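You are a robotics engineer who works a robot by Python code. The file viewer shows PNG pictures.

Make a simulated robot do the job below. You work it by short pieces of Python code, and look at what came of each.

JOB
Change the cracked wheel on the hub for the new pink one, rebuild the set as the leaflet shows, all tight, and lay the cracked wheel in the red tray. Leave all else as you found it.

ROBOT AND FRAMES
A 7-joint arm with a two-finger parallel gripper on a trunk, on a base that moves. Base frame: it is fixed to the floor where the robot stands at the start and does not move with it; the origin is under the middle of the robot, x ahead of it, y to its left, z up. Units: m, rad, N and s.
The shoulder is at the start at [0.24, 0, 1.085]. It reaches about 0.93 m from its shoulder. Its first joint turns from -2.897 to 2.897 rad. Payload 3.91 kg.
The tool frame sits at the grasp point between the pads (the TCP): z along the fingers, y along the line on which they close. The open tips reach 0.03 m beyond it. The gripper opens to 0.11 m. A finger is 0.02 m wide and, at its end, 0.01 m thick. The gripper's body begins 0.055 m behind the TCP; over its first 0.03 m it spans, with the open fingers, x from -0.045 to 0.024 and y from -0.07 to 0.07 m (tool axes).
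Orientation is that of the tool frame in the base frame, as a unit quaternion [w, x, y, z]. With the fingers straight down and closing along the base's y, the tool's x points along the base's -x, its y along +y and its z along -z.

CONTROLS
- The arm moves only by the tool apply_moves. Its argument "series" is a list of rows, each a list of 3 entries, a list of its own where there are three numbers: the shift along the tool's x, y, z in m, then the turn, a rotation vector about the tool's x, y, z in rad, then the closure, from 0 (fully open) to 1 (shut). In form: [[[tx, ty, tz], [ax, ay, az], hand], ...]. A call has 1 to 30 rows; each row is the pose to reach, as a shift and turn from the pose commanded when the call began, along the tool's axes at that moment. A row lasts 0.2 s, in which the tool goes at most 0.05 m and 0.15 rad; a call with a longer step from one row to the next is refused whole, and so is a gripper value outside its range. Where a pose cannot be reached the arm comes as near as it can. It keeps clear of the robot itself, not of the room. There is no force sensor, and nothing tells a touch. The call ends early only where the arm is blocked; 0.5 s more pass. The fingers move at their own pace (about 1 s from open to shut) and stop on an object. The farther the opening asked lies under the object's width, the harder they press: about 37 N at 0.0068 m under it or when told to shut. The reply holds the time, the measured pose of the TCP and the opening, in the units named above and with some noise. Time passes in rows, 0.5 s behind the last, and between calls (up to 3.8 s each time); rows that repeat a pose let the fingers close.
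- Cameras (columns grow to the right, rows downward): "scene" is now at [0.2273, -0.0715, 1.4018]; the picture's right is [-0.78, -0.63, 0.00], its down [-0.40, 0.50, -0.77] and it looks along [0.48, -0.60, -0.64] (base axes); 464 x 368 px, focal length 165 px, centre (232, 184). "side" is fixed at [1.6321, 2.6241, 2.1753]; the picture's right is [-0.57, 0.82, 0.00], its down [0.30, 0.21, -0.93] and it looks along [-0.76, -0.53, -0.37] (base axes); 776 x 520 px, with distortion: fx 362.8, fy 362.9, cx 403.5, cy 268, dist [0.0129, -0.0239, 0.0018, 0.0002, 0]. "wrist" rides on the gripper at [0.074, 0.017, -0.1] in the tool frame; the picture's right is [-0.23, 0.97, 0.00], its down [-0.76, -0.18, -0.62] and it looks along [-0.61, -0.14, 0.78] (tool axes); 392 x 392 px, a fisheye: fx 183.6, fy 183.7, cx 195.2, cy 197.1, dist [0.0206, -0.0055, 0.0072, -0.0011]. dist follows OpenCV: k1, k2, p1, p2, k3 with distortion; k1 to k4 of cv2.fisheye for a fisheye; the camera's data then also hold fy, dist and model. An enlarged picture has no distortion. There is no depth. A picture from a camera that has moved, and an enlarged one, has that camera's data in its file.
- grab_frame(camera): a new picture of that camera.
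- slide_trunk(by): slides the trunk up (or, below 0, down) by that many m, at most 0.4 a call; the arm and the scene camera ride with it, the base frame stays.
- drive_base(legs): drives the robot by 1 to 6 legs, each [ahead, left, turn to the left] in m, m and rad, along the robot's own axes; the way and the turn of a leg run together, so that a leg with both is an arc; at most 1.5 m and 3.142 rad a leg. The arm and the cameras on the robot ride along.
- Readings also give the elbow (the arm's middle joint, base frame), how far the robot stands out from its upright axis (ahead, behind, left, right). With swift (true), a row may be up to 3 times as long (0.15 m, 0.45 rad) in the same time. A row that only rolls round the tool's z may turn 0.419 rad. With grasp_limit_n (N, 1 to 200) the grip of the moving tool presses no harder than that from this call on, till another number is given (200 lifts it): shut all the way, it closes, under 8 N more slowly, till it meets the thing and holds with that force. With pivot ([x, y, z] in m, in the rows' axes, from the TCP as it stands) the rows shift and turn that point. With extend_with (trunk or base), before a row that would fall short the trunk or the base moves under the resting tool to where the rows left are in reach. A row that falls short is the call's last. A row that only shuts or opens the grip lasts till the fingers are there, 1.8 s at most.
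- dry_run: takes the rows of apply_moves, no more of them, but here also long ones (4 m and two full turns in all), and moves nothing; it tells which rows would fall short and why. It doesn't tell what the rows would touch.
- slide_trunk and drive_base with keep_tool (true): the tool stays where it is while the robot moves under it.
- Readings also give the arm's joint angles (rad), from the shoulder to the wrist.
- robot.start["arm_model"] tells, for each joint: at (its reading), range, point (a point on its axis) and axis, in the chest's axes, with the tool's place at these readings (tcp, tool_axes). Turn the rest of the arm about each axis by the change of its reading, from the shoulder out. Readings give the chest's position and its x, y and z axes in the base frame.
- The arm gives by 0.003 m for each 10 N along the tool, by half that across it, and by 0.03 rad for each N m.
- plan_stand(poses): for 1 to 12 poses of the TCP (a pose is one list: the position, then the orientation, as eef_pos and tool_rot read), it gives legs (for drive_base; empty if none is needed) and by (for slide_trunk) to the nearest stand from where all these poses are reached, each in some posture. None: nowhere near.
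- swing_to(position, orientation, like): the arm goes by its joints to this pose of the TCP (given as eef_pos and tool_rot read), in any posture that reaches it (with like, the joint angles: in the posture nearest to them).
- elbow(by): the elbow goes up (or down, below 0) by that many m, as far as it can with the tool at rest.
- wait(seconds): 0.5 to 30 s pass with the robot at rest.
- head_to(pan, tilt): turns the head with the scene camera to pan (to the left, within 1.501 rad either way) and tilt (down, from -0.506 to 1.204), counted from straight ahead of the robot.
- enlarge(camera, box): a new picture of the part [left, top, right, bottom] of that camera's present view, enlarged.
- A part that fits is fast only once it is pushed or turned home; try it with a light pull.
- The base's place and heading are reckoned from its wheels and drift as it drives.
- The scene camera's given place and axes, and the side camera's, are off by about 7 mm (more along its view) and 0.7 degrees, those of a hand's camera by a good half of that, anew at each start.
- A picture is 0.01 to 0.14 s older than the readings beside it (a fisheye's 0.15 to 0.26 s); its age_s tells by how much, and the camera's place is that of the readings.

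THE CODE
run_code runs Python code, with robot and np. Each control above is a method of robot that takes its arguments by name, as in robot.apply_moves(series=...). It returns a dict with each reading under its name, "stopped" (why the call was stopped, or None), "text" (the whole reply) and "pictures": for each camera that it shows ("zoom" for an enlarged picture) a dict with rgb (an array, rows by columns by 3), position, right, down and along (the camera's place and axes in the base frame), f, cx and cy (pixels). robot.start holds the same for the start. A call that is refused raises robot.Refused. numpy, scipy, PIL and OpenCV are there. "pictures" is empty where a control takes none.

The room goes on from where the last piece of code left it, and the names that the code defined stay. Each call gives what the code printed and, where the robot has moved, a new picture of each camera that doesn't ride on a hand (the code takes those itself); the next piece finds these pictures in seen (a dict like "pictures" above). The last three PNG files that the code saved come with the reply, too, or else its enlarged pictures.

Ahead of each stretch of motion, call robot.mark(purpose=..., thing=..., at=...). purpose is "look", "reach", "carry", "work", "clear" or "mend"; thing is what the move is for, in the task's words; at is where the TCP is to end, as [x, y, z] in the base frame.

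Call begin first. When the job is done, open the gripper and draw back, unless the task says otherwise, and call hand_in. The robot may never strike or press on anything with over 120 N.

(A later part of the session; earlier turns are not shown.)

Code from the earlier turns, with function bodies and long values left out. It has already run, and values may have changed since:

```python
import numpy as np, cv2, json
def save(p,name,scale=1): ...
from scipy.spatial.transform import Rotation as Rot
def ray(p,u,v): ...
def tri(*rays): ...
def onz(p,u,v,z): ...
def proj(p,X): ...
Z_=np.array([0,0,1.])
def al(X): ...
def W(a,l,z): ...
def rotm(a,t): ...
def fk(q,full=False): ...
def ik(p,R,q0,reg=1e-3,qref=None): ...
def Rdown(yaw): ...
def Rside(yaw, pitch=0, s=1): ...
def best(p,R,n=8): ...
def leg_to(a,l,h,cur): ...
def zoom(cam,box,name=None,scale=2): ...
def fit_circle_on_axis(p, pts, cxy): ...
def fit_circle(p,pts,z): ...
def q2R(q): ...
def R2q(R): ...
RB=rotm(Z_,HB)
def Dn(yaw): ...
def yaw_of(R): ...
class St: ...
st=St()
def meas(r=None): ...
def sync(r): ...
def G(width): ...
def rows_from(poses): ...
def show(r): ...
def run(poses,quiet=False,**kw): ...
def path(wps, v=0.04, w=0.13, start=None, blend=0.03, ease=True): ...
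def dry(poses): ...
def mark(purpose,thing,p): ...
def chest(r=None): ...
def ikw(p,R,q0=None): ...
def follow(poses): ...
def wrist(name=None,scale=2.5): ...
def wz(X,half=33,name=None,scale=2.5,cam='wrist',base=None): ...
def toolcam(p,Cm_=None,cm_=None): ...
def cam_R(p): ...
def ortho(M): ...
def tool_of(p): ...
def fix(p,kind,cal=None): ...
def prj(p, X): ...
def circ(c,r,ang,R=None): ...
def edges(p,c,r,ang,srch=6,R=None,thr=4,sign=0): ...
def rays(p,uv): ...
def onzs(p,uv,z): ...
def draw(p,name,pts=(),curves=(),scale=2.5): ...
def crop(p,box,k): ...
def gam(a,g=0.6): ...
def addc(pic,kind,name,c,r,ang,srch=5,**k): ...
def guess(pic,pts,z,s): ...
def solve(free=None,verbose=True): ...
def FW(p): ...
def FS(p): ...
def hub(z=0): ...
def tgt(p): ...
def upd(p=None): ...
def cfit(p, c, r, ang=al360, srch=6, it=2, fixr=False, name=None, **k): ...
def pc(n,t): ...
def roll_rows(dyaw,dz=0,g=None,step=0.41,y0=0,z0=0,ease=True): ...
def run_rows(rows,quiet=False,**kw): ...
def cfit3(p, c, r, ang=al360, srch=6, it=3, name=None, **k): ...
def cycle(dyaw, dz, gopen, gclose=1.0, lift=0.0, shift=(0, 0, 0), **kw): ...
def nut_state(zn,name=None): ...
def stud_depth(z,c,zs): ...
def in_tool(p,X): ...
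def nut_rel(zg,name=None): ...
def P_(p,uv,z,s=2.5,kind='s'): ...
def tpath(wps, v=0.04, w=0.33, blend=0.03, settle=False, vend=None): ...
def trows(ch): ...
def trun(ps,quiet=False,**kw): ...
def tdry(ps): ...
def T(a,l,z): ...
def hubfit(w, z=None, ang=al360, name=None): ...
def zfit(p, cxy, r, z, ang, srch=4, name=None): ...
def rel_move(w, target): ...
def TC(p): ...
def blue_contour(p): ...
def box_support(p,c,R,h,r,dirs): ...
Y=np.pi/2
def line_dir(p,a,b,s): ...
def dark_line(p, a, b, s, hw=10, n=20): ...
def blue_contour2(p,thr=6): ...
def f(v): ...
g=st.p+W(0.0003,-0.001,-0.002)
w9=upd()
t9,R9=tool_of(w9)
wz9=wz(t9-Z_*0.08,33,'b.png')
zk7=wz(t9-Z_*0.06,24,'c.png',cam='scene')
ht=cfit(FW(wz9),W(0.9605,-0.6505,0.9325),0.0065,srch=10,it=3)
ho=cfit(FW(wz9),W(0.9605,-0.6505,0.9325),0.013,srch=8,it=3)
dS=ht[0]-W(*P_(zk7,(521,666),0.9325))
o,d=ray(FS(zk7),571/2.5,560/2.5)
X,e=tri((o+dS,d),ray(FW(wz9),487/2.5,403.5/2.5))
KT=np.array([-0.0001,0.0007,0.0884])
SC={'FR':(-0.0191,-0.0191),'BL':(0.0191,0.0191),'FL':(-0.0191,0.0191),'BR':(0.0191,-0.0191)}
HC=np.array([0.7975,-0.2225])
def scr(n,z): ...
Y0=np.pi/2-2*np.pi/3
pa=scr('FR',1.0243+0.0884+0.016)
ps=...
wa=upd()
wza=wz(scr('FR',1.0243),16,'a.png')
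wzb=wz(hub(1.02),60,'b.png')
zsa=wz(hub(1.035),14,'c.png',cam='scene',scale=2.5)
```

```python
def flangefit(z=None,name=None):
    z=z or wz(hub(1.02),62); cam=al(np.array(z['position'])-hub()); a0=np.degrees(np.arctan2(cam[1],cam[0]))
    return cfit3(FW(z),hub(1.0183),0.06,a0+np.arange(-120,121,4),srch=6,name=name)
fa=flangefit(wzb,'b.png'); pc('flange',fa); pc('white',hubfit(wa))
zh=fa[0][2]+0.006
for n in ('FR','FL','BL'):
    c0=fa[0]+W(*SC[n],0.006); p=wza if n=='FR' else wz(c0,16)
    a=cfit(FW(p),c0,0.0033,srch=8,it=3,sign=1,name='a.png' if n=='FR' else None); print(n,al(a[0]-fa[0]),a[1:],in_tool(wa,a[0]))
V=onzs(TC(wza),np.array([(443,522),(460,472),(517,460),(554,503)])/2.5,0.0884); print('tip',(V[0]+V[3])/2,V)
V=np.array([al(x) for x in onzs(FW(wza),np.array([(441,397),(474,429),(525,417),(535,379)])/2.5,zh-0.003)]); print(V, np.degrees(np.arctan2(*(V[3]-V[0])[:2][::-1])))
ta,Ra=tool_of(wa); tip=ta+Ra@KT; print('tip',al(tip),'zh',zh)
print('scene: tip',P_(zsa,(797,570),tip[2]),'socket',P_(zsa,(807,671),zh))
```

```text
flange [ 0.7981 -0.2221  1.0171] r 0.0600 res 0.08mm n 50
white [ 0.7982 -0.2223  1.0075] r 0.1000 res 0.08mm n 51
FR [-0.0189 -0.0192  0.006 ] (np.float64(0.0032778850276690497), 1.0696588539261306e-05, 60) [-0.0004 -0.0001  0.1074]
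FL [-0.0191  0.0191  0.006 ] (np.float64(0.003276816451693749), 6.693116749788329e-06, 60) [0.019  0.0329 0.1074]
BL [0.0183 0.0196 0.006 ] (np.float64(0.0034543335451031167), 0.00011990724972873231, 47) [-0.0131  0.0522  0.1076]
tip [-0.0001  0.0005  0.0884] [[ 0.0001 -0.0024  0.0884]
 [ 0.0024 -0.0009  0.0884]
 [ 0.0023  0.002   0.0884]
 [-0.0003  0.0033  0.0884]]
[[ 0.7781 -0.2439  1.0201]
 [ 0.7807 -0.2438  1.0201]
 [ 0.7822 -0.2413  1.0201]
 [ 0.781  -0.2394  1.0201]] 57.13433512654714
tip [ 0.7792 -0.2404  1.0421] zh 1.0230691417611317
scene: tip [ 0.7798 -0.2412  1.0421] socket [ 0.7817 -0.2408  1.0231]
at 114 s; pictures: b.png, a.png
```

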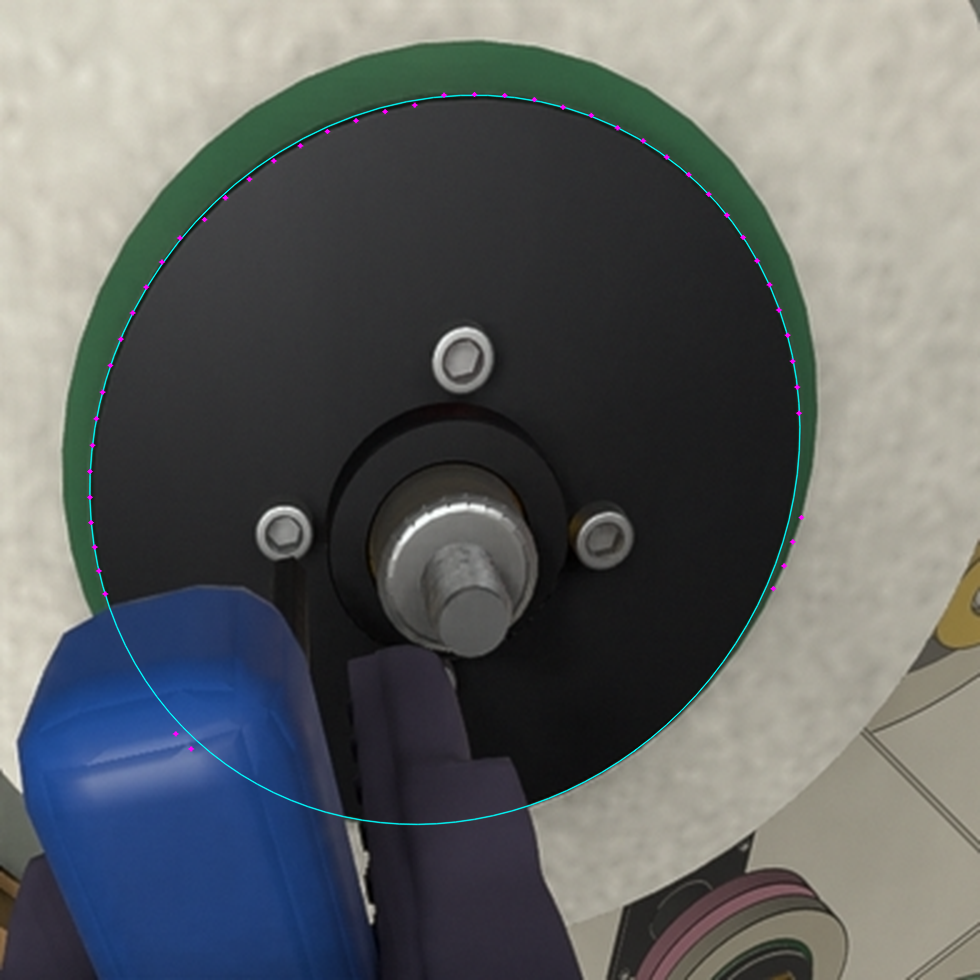

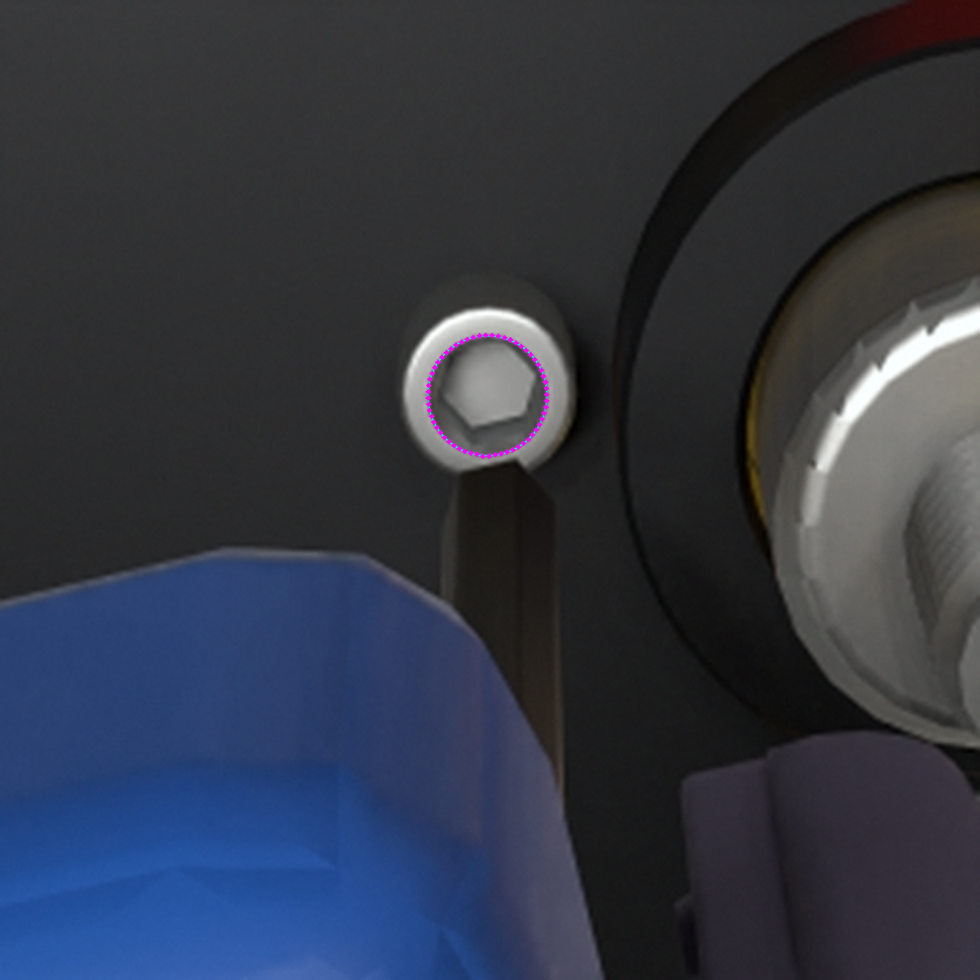

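```python
KT=np.array([-0.0001,0.0005,0.0884])
d=Ra@(np.array([-0.0004,-0.0001,0.1074])-KT)
mark('work','front right screw',st.p+d)
g=st.p+d+Z_*0.002
r=trun(tpath([(g,Y0,1,0.008)],settle=True))
def see(n,dz=0.0,names=(None,None)):
    w=wrist(); zf=wz(hub(1.02),62); fa=flangefit(zf); c0=fa[0]+W(*SC[n],0.006+dz); t,R=tool_of(w)
    z=wz(c0,16); 
    if names[0]: draw(FW(z),names[0],[],[circ(c0,0.005,np.linspace(0,6.29,60)),circ(t+R@KT,0.00289,np.pi/2+np.arange(7)*np.pi/3,R)])
    if names[1]: wz(c0+Z_*0.005,10,names[1],cam='scene',scale=2.5)
    e=c0-(t+R@KT); print(n,'socket-tip (a,l,z) mm',np.round(al(e)*1000,2),'flange',al(fa[0]),'res %.2f'%(fa[2]*1000),'tool-cmd',np.round(al(t-st.p)*1000,1),'tilt',np.round(RB.T@Rot.from_matrix(R@st.R.T).as_rotvec(),4))
    return e,z,fa,w
e,z,fa,w=see('FR',0,('a.png','b.png'))
```

```text
t 114.8 stop None | alz [ 0.7787 -0.2425  1.1132] yaw -0.526 err mm [ 0.3 -0.3  1.5] rot [-0.    -0.004 -0.002] w 0.0172 
   q [-1.251, 1.742, 1.232, 2.131, 1.244, 1.756, 2.73] elb [0.54 0.02 1.24] trunk [-0.68, 0.002]
FR socket-tip (a,l,z) mm [-0.3  -0.4   0.04] flange [ 0.7983 -0.2241  1.0189] res 0.17 tool-cmd [ 0.3 -0.8  1.6] tilt [-0.0019 -0.0047 -0.0025]
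at 115 s; pictures: scene, side, a.png, b.png
```

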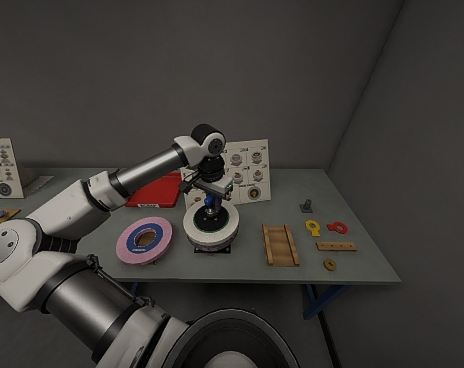

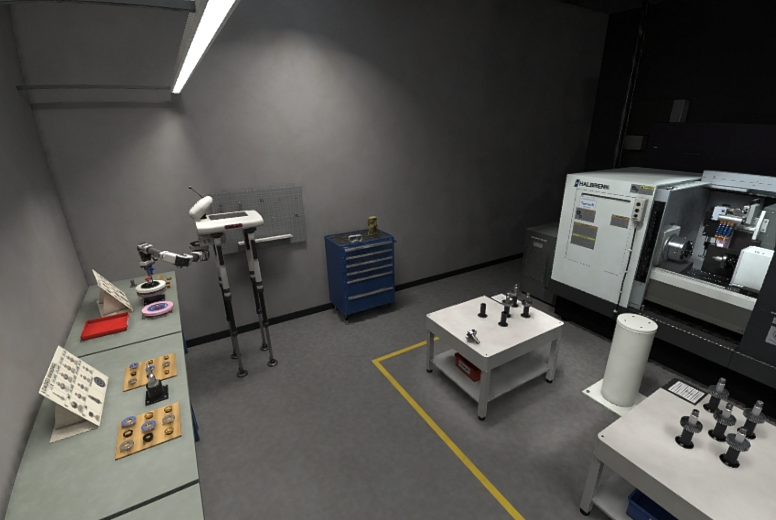

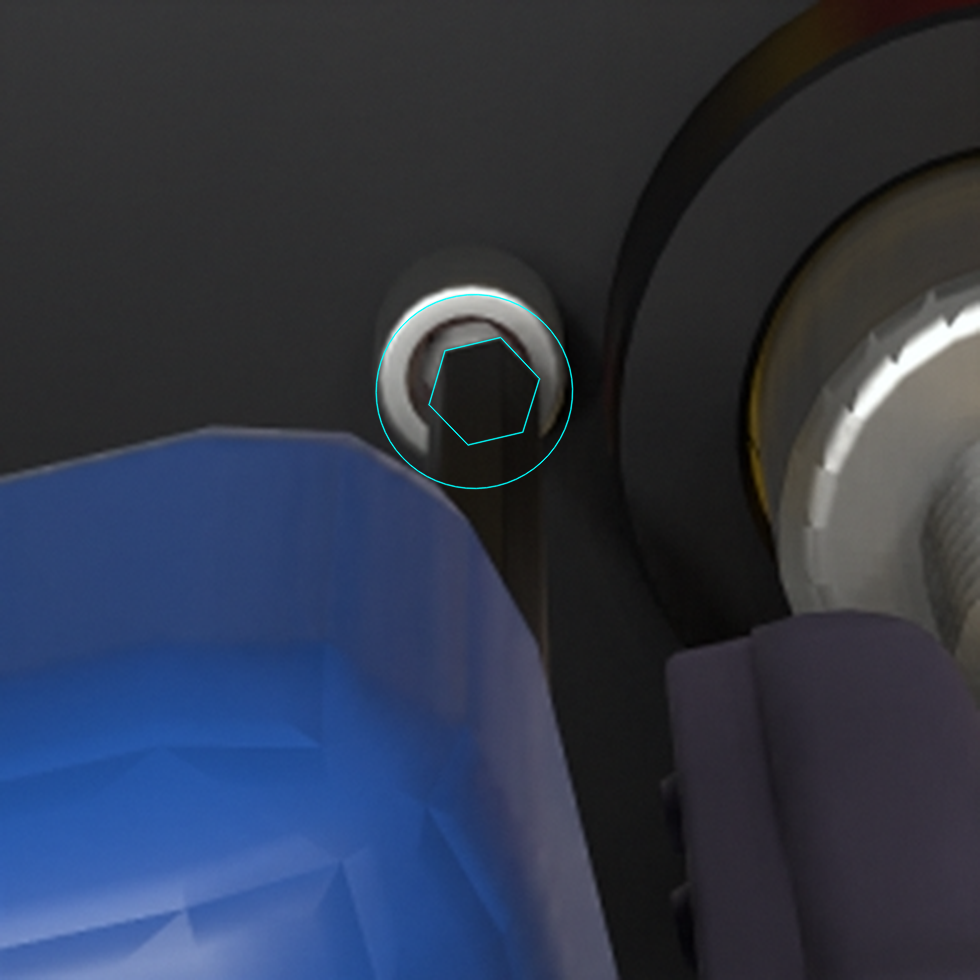

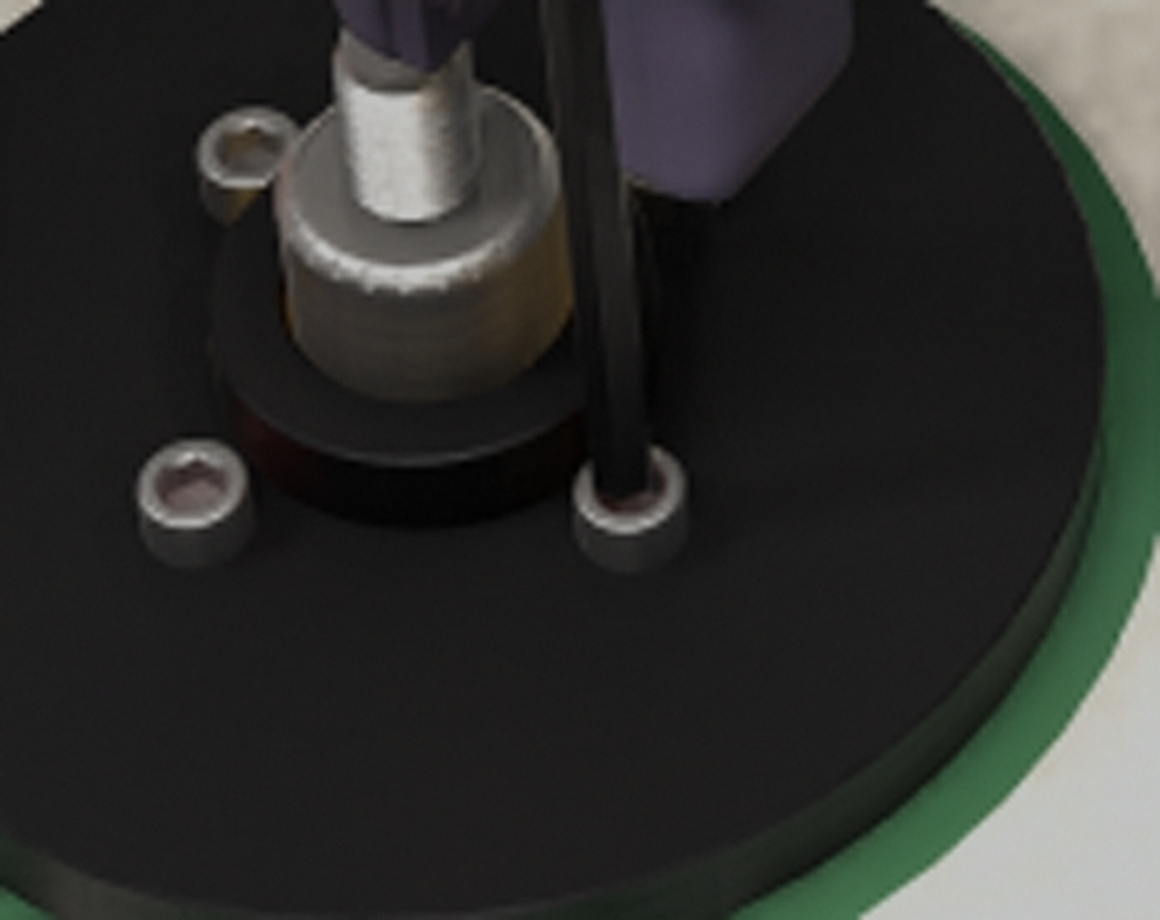

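```python
def see(n,dz=0.0,names=(None,None),pr=True):
    w=wrist(); hb=hubfit(w); c0=hb[0]+W(*SC[n],0.0158+dz); t,R=tool_of(w)
    z=wz(c0,16); cam=al(np.array(w['position'])-c0); a0=np.degrees(np.arctan2(cam[1],cam[0]))
    try:
        a=cfit(FW(z),c0,0.00328,a0+np.arange(-100,101,6),srch=7,it=3,sign=1,fixr=True); c=a[0]
    except Exception as ex: a=(c0,0,9,0); c=c0
    if a[3]<12 or a[2]>0.00015: c=c0
    if names[0]: draw(FW(z),names[0],[],[circ(c,0.005,np.linspace(0,6.29,60)),circ(t+R@KT,0.00289,np.pi/2+np.arange(7)*np.pi/3,R)])
    if names[1]: wz(c0+Z_*0.005,10,names[1],cam='scene',scale=2.5)
    e=c-(t+R@KT); u=al(np.array(w['position'])-c); rise=-(al(c-c0)[:2]@u[:2])/(u[:2]@u[:2])*u[2]
    if pr: print(n,'socket-tip mm',np.round(al(e)*1000,2),'model',np.round(al(c0-t-R@KT)*1000,2),'rise? %.1f'%((dz+rise)*1000),'fit %.2f/%d'%(a[2]*1000,a[3]),'white',al(hb[0]),'tool-cmd',np.round(al(t-st.p)*1000,1),'tilt',np.round(RB.T@Rot.from_matrix(R@st.R.T).as_rotvec(),4))
    return e,c0-t-R@KT,z,w
e,em,z,w=see('FR',0,('a.png',None))
g=st.p+e*[1,1,0]
r=trun([(g,Y0,1),(g-Z_*0.002,Y0,1),(g+Z_*(e[2]-0.003),Y0,1),(g+Z_*(e[2]-0.003),Y0,1)])
e,em,z,w=see('FR',0,('b.png','c.png'))
```

```text
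FR socket-tip mm [-0.57 -0.43 -1.36] model [-0.49 -0.69 -1.36] rise? -0.6 fit 0.02/33 white [ 0.7981 -0.2244  1.0077] tool-cmd [ 0.3 -0.8  1.6] tilt [-0.0019 -0.0047 -0.0025]
t 115.7 stop None | alz [ 0.7767 -0.2429  1.1111] yaw -0.524 err mm [-1.2 -0.2  3.8] rot [-0.001 -0.012 -0.   ] w 0.0172 
   q [-1.257, 1.738, 1.232, 2.142, 1.251, 1.749, 2.726] elb [0.54 0.02 1.24] trunk [-0.68, 0.002]
FR socket-tip mm [0.3  0.26 1.37] model [0.33 0.17 1.37] rise? -0.2 fit 0.01/34 white [ 0.7992 -0.2237  1.0104] tool-cmd [ 0.3 -0.4  5.9] tilt [-0.0021 -0.0135  0.0006]
at 116 s; pictures: scene, side, a.png, b.png, c.png
```

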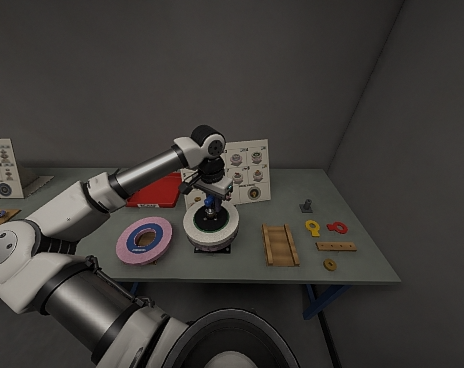

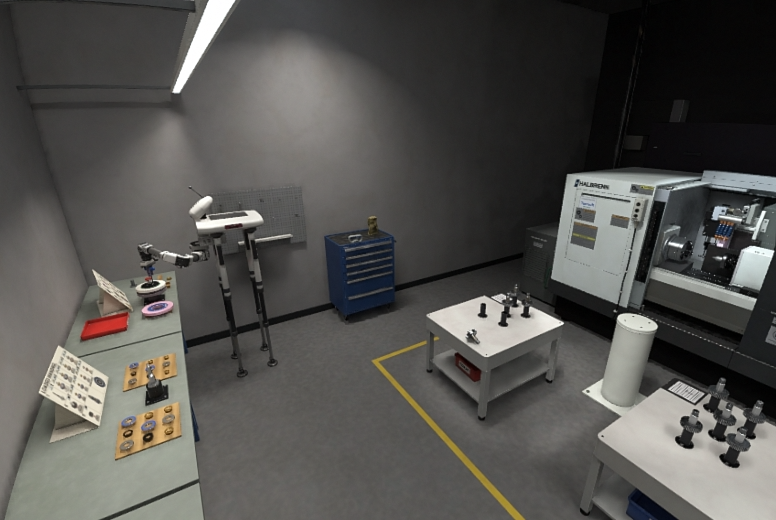

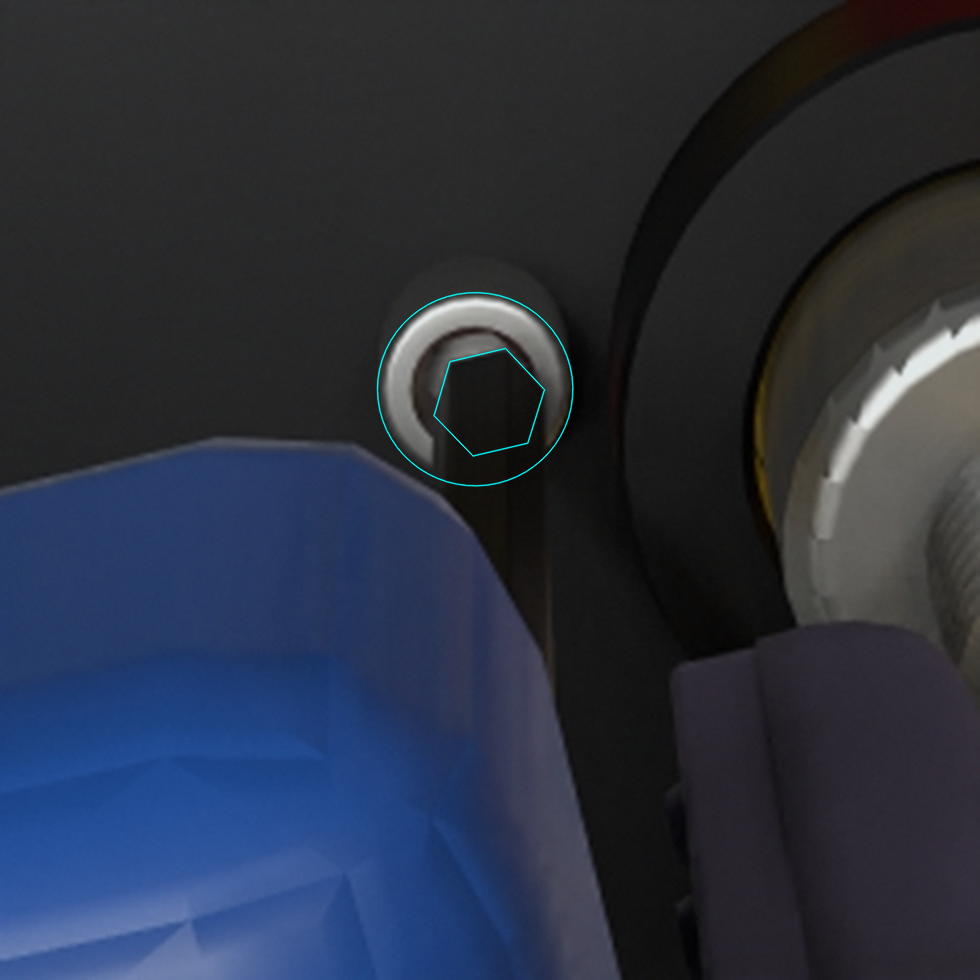

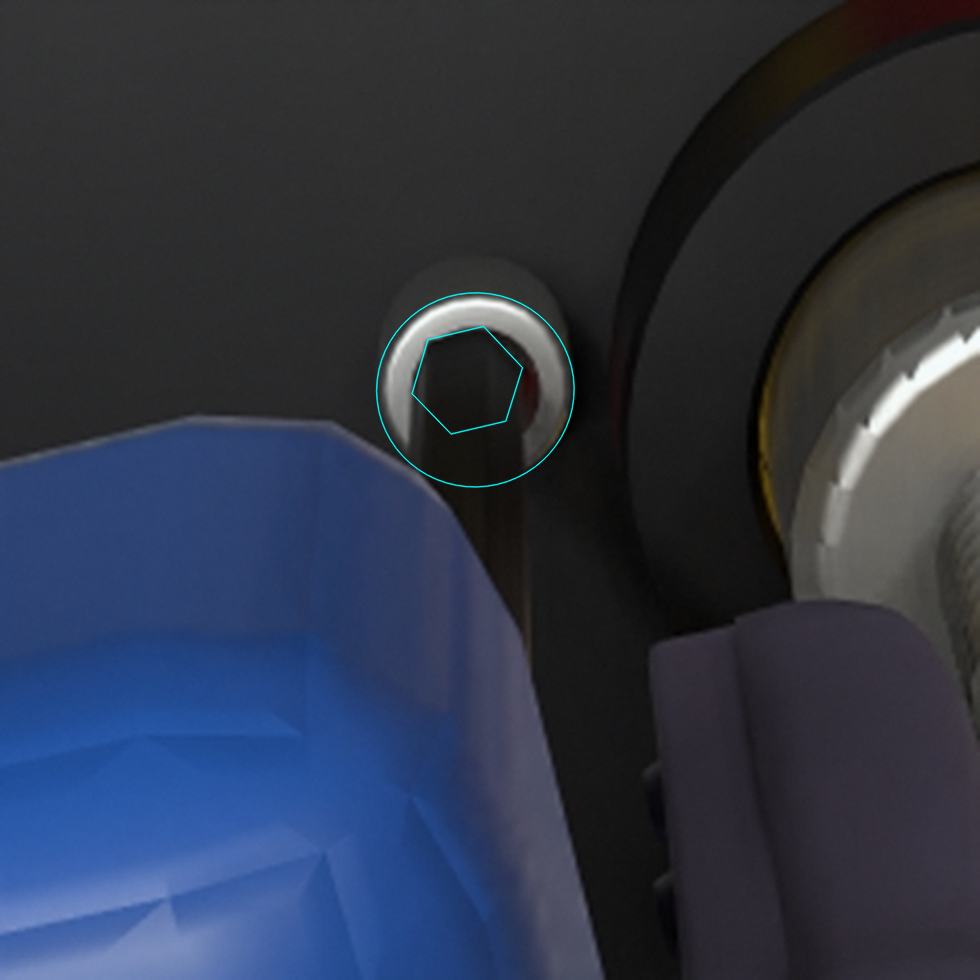

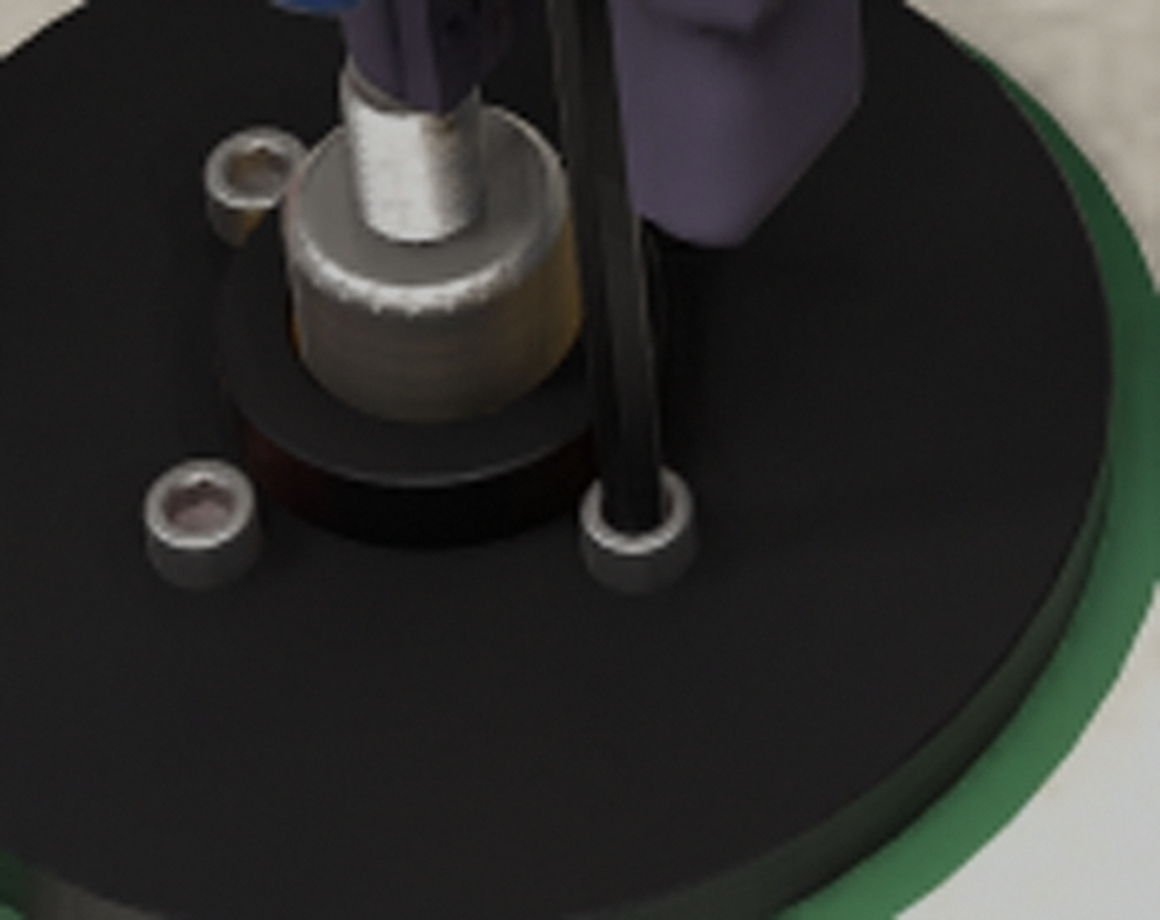

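```python
g=st.p+e*[1,1,0]*1.3
r=trun([(g,Y0,1),(g,Y0,1)])
e,em,z,w=see('FR',0,('a.png','b.png'))
```

```text
t 116.2 stop None | alz [ 0.7771 -0.2427  1.111 ] yaw -0.526 err mm [-1.1 -0.3  3.7] rot [-0.005 -0.01  -0.002] w 0.0172 
   q [-1.257, 1.737, 1.234, 2.138, 1.248, 1.751, 2.73] elb [0.54 0.02 1.24] trunk [-0.68, 0.002]
FR socket-tip mm [0.15 0.23 1.57] model [0.09 0.08 1.57] rise? -0.1 fit 0.01/34 white [ 0.7981 -0.2234  1.0106] tool-cmd [-0.6 -0.3  5.9] tilt [-0.0041 -0.0098 -0.002 ]
at 116 s; pictures: scene, side, a.png, b.png
```

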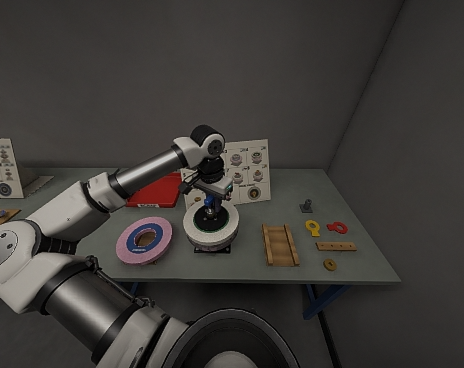

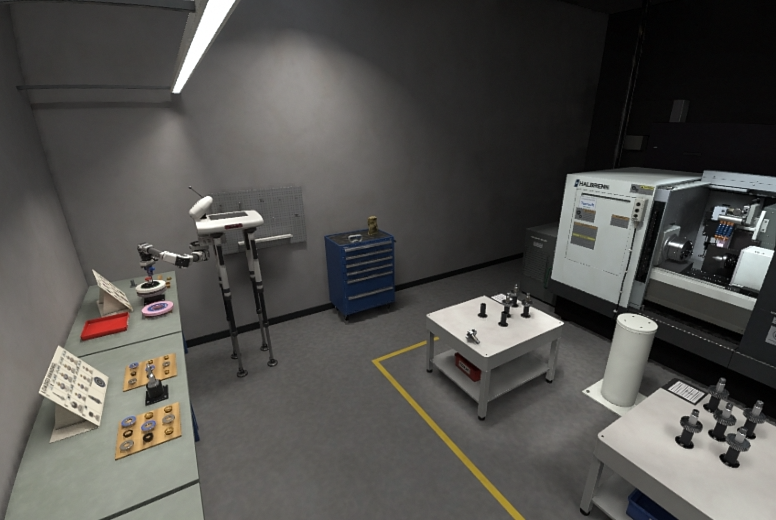

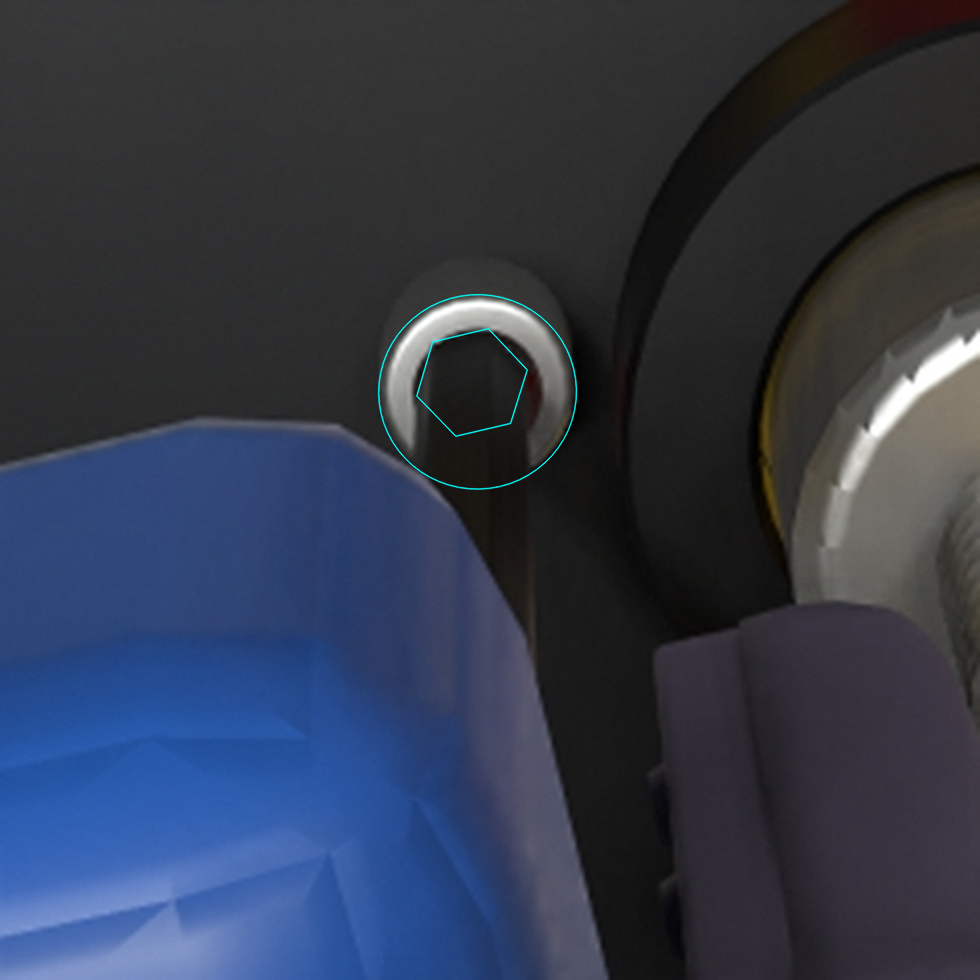

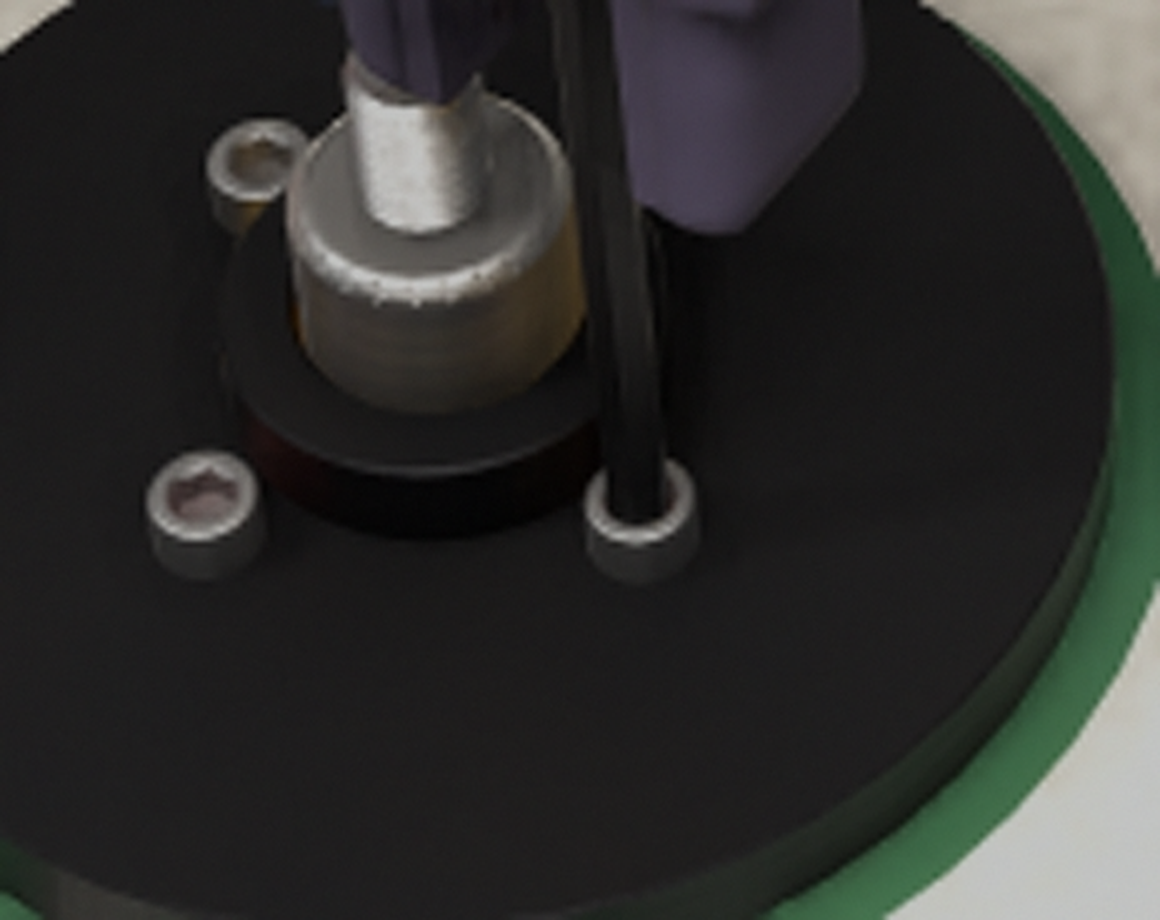

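```python
def roll(d,dz=0,step=0.41,quiet=False,settle=True,ease=True):
    rows=roll_rows(d,dz,step=step,ease=ease)
    if settle: rows.append(rows[-1])
    r=run_rows(rows,quiet=quiet)
    if r['stopped']: st.yaw=st.yaw+d+((yaw_of(st.R)-st.yaw-d+np.pi)%(2*np.pi)-np.pi)
    else: st.yaw+=d
    return r
r=roll(0.25,0,step=0.1)
e,em,z,w=see('FR',0,('a.png',None))
r=roll(np.pi/3-0.25,0,step=0.2)
e,em,z,w=see('FR',0,('b.png','c.png'))
```

```text
t 117.3 stop None | alz [ 0.7793 -0.2419  1.1127] yaw -0.282 err mm [1.1 0.4 5.4] rot [-0.006 -0.006 -0.009] w 0.0172 
   q [-1.264, 1.765, 1.25, 2.133, 1.234, 1.723, 2.499] elb [0.54 0.02 1.25] trunk [-0.68, 0.002]
FR socket-tip mm [-0.49 -0.01  2.01] model [-0.83  0.24  2.01] rise? 1.0 fit 0.01/34 white [ 0.7988 -0.2237  1.0093] tool-cmd [ 1.4 -0.5  4.2] tilt [-0.0068 -0.0071 -0.0104]
t 118.7 stop None | alz [ 0.779  -0.242   1.1077] yaw 0.525 err mm [0.7 0.4 0.4] rot [ 0.001 -0.011  0.001] w 0.0171 
   q [-1.302, 1.883, 1.307, 2.136, 1.175, 1.611, 1.735] elb [0.53 0.02 1.29] trunk [-0.68, 0.002]
FR socket-tip mm [-1.09  0.32  2.47] model [-1.21  0.53  2.47] rise? 0.1 fit 0.06/21 white [ 0.7978 -0.2229  1.0081] tool-cmd [ 1.  -0.8  2.5] tilt [ 0.0016 -0.0095  0.0012]
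at 119 s; pictures: scene, side, a.png, b.png, c.png
```

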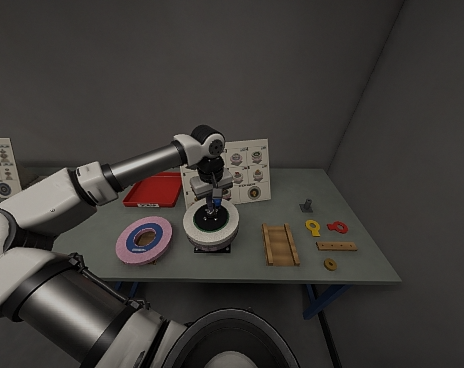

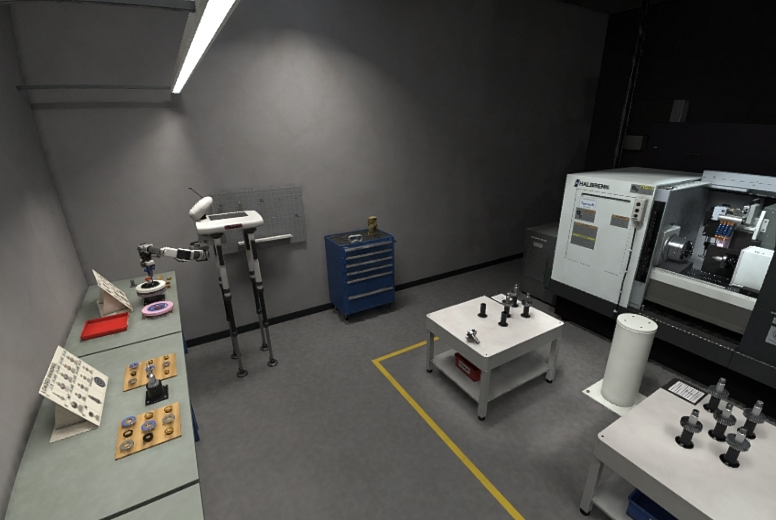

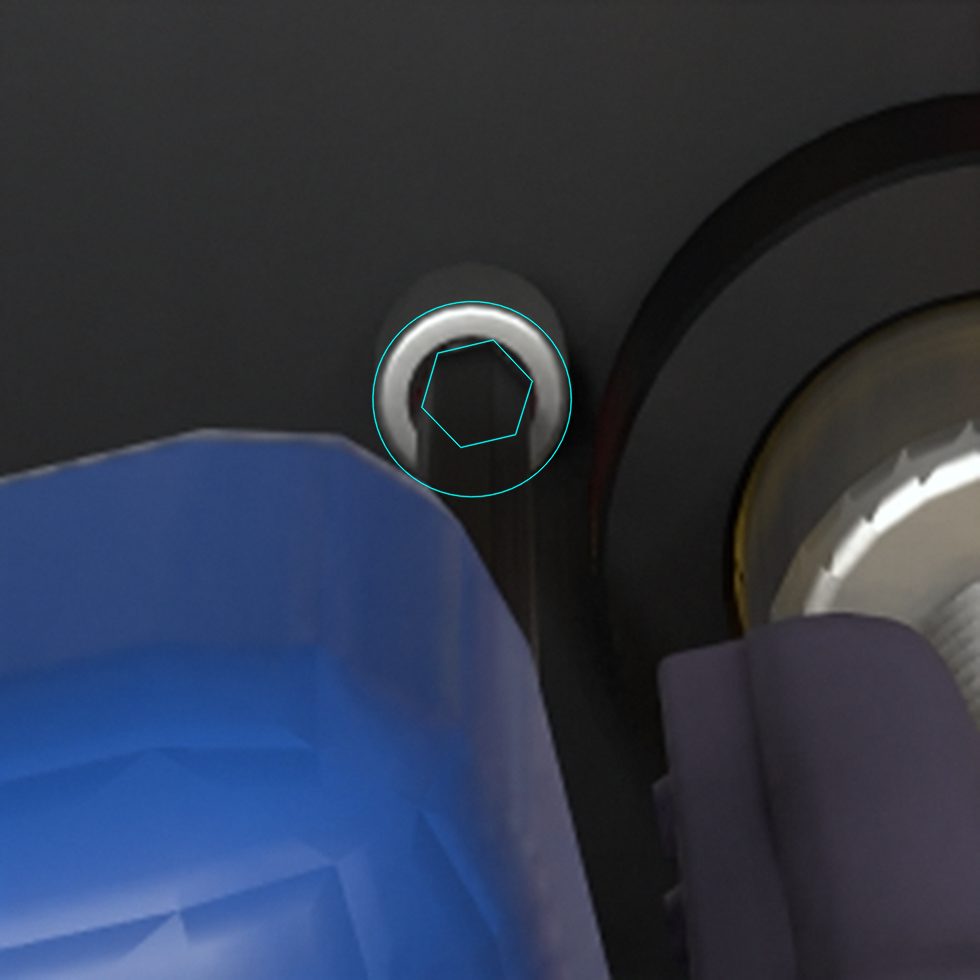

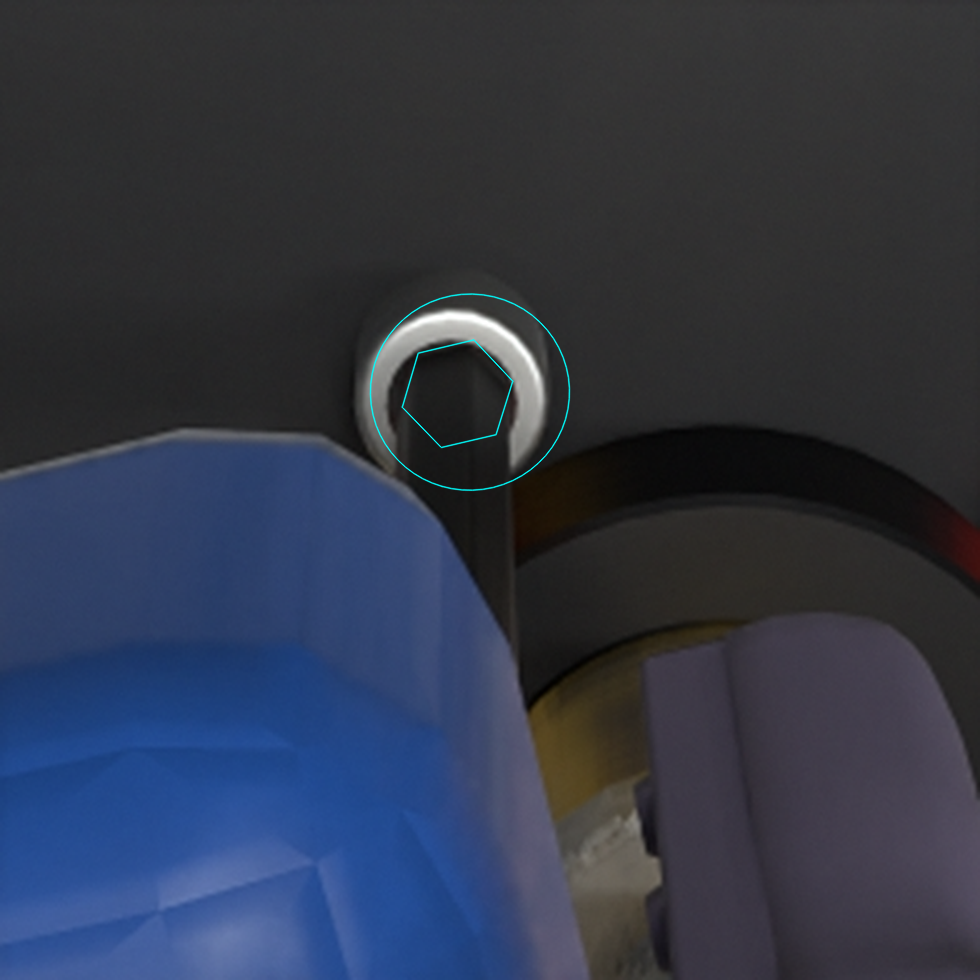

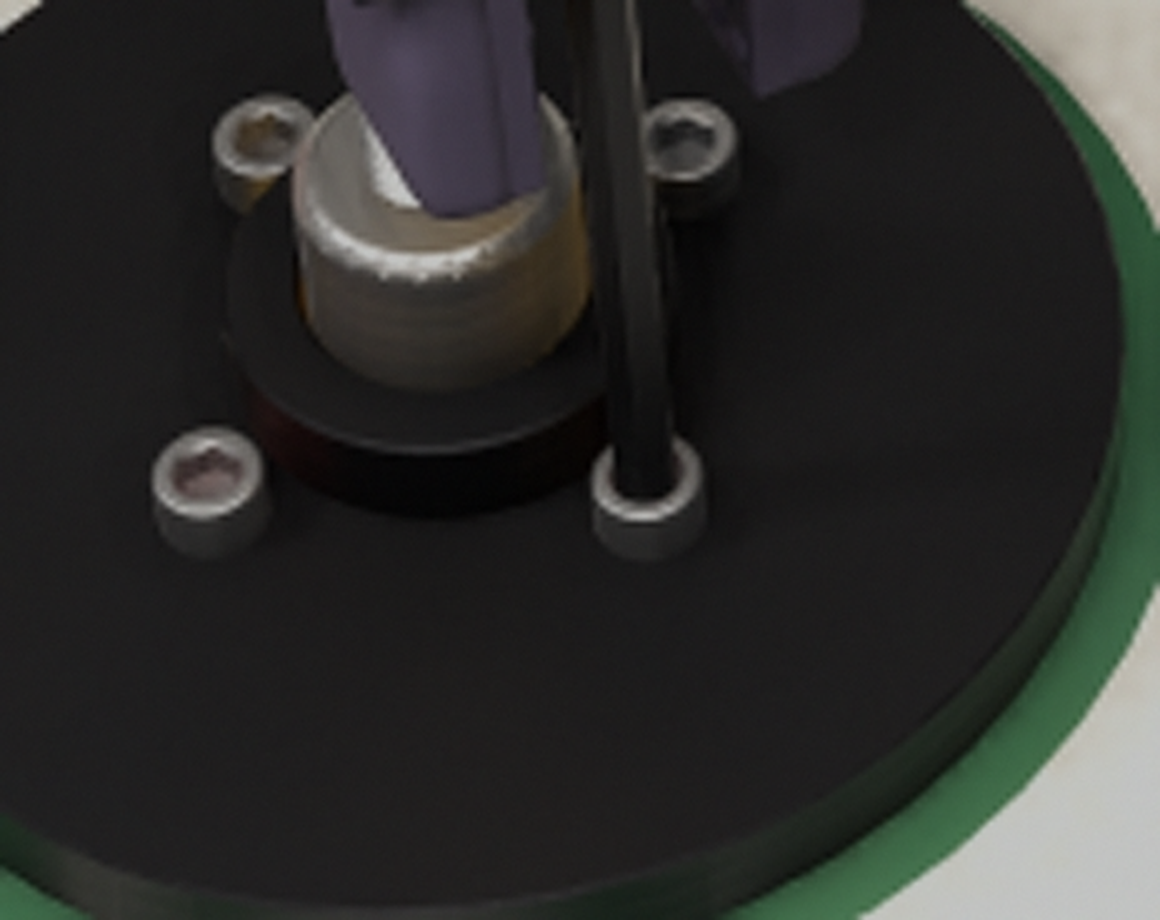

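```python
r=roll(4*np.pi/3,0.0005)
e,em,z,w=see('FR',0.0008,('a.png',None))
S3=5*np.pi/3
def back_rows(d,lift,g=1.0):
    rows=[[[0,0,-lift*0.6],[0,0,0],g],[[0,0,-lift],[0,0,0],g]]
    rows+=roll_rows(d,0,g,z0=lift,step=0.415)
    return rows
rows=back_rows(-S3,0.006); rows.append(rows[-1]); r=run_rows(rows); st.yaw-=S3
e,em,z,w=see('FR',0.0008,('b.png','c.png'))
```

```text
t 121.5 stop None | alz [ 0.7778 -0.2428  1.1093] yaw -1.566 err mm [-0.4 -0.4  1.5] rot [-0.008 -0.002  0.005] w 0.0171 
   q [-1.311, 1.915, 1.321, 2.131, 1.143, 1.581, -2.438] elb [0.52 0.01 1.29] trunk [-0.68, 0.002]
FR socket-tip mm [-0.51  0.25  4.55] model [-1.15  0.09  4.55] rise? 0.1 fit 0.01/34 white [ 0.7975 -0.2247  1.01  ] tool-cmd [ 0.6 -0.6  2.6] tilt [-0.0093 -0.0023  0.0053]
t 125.1 stop None | alz [ 0.778  -0.2422  1.1158] yaw -0.526 err mm [-0.3  0.2  2. ] rot [ 0.002 -0.006 -0.002] w 0.0171 
   q [-1.246, 1.726, 1.215, 2.129, 1.248, 1.778, 2.723] elb [0.54 0.02 1.23] trunk [-0.68, 0.002]
FR socket-tip mm [-0.26 -0.33 -1.07] model [ 0.   -0.34 -1.07] rise? 0.3 fit 0.01/34 white [ 0.7993 -0.2232  1.0099] tool-cmd [1.  0.1 2.2] tilt [-0.0006 -0.0068 -0.0006]
at 125 s; pictures: scene, side, a.png, b.png, c.png
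```

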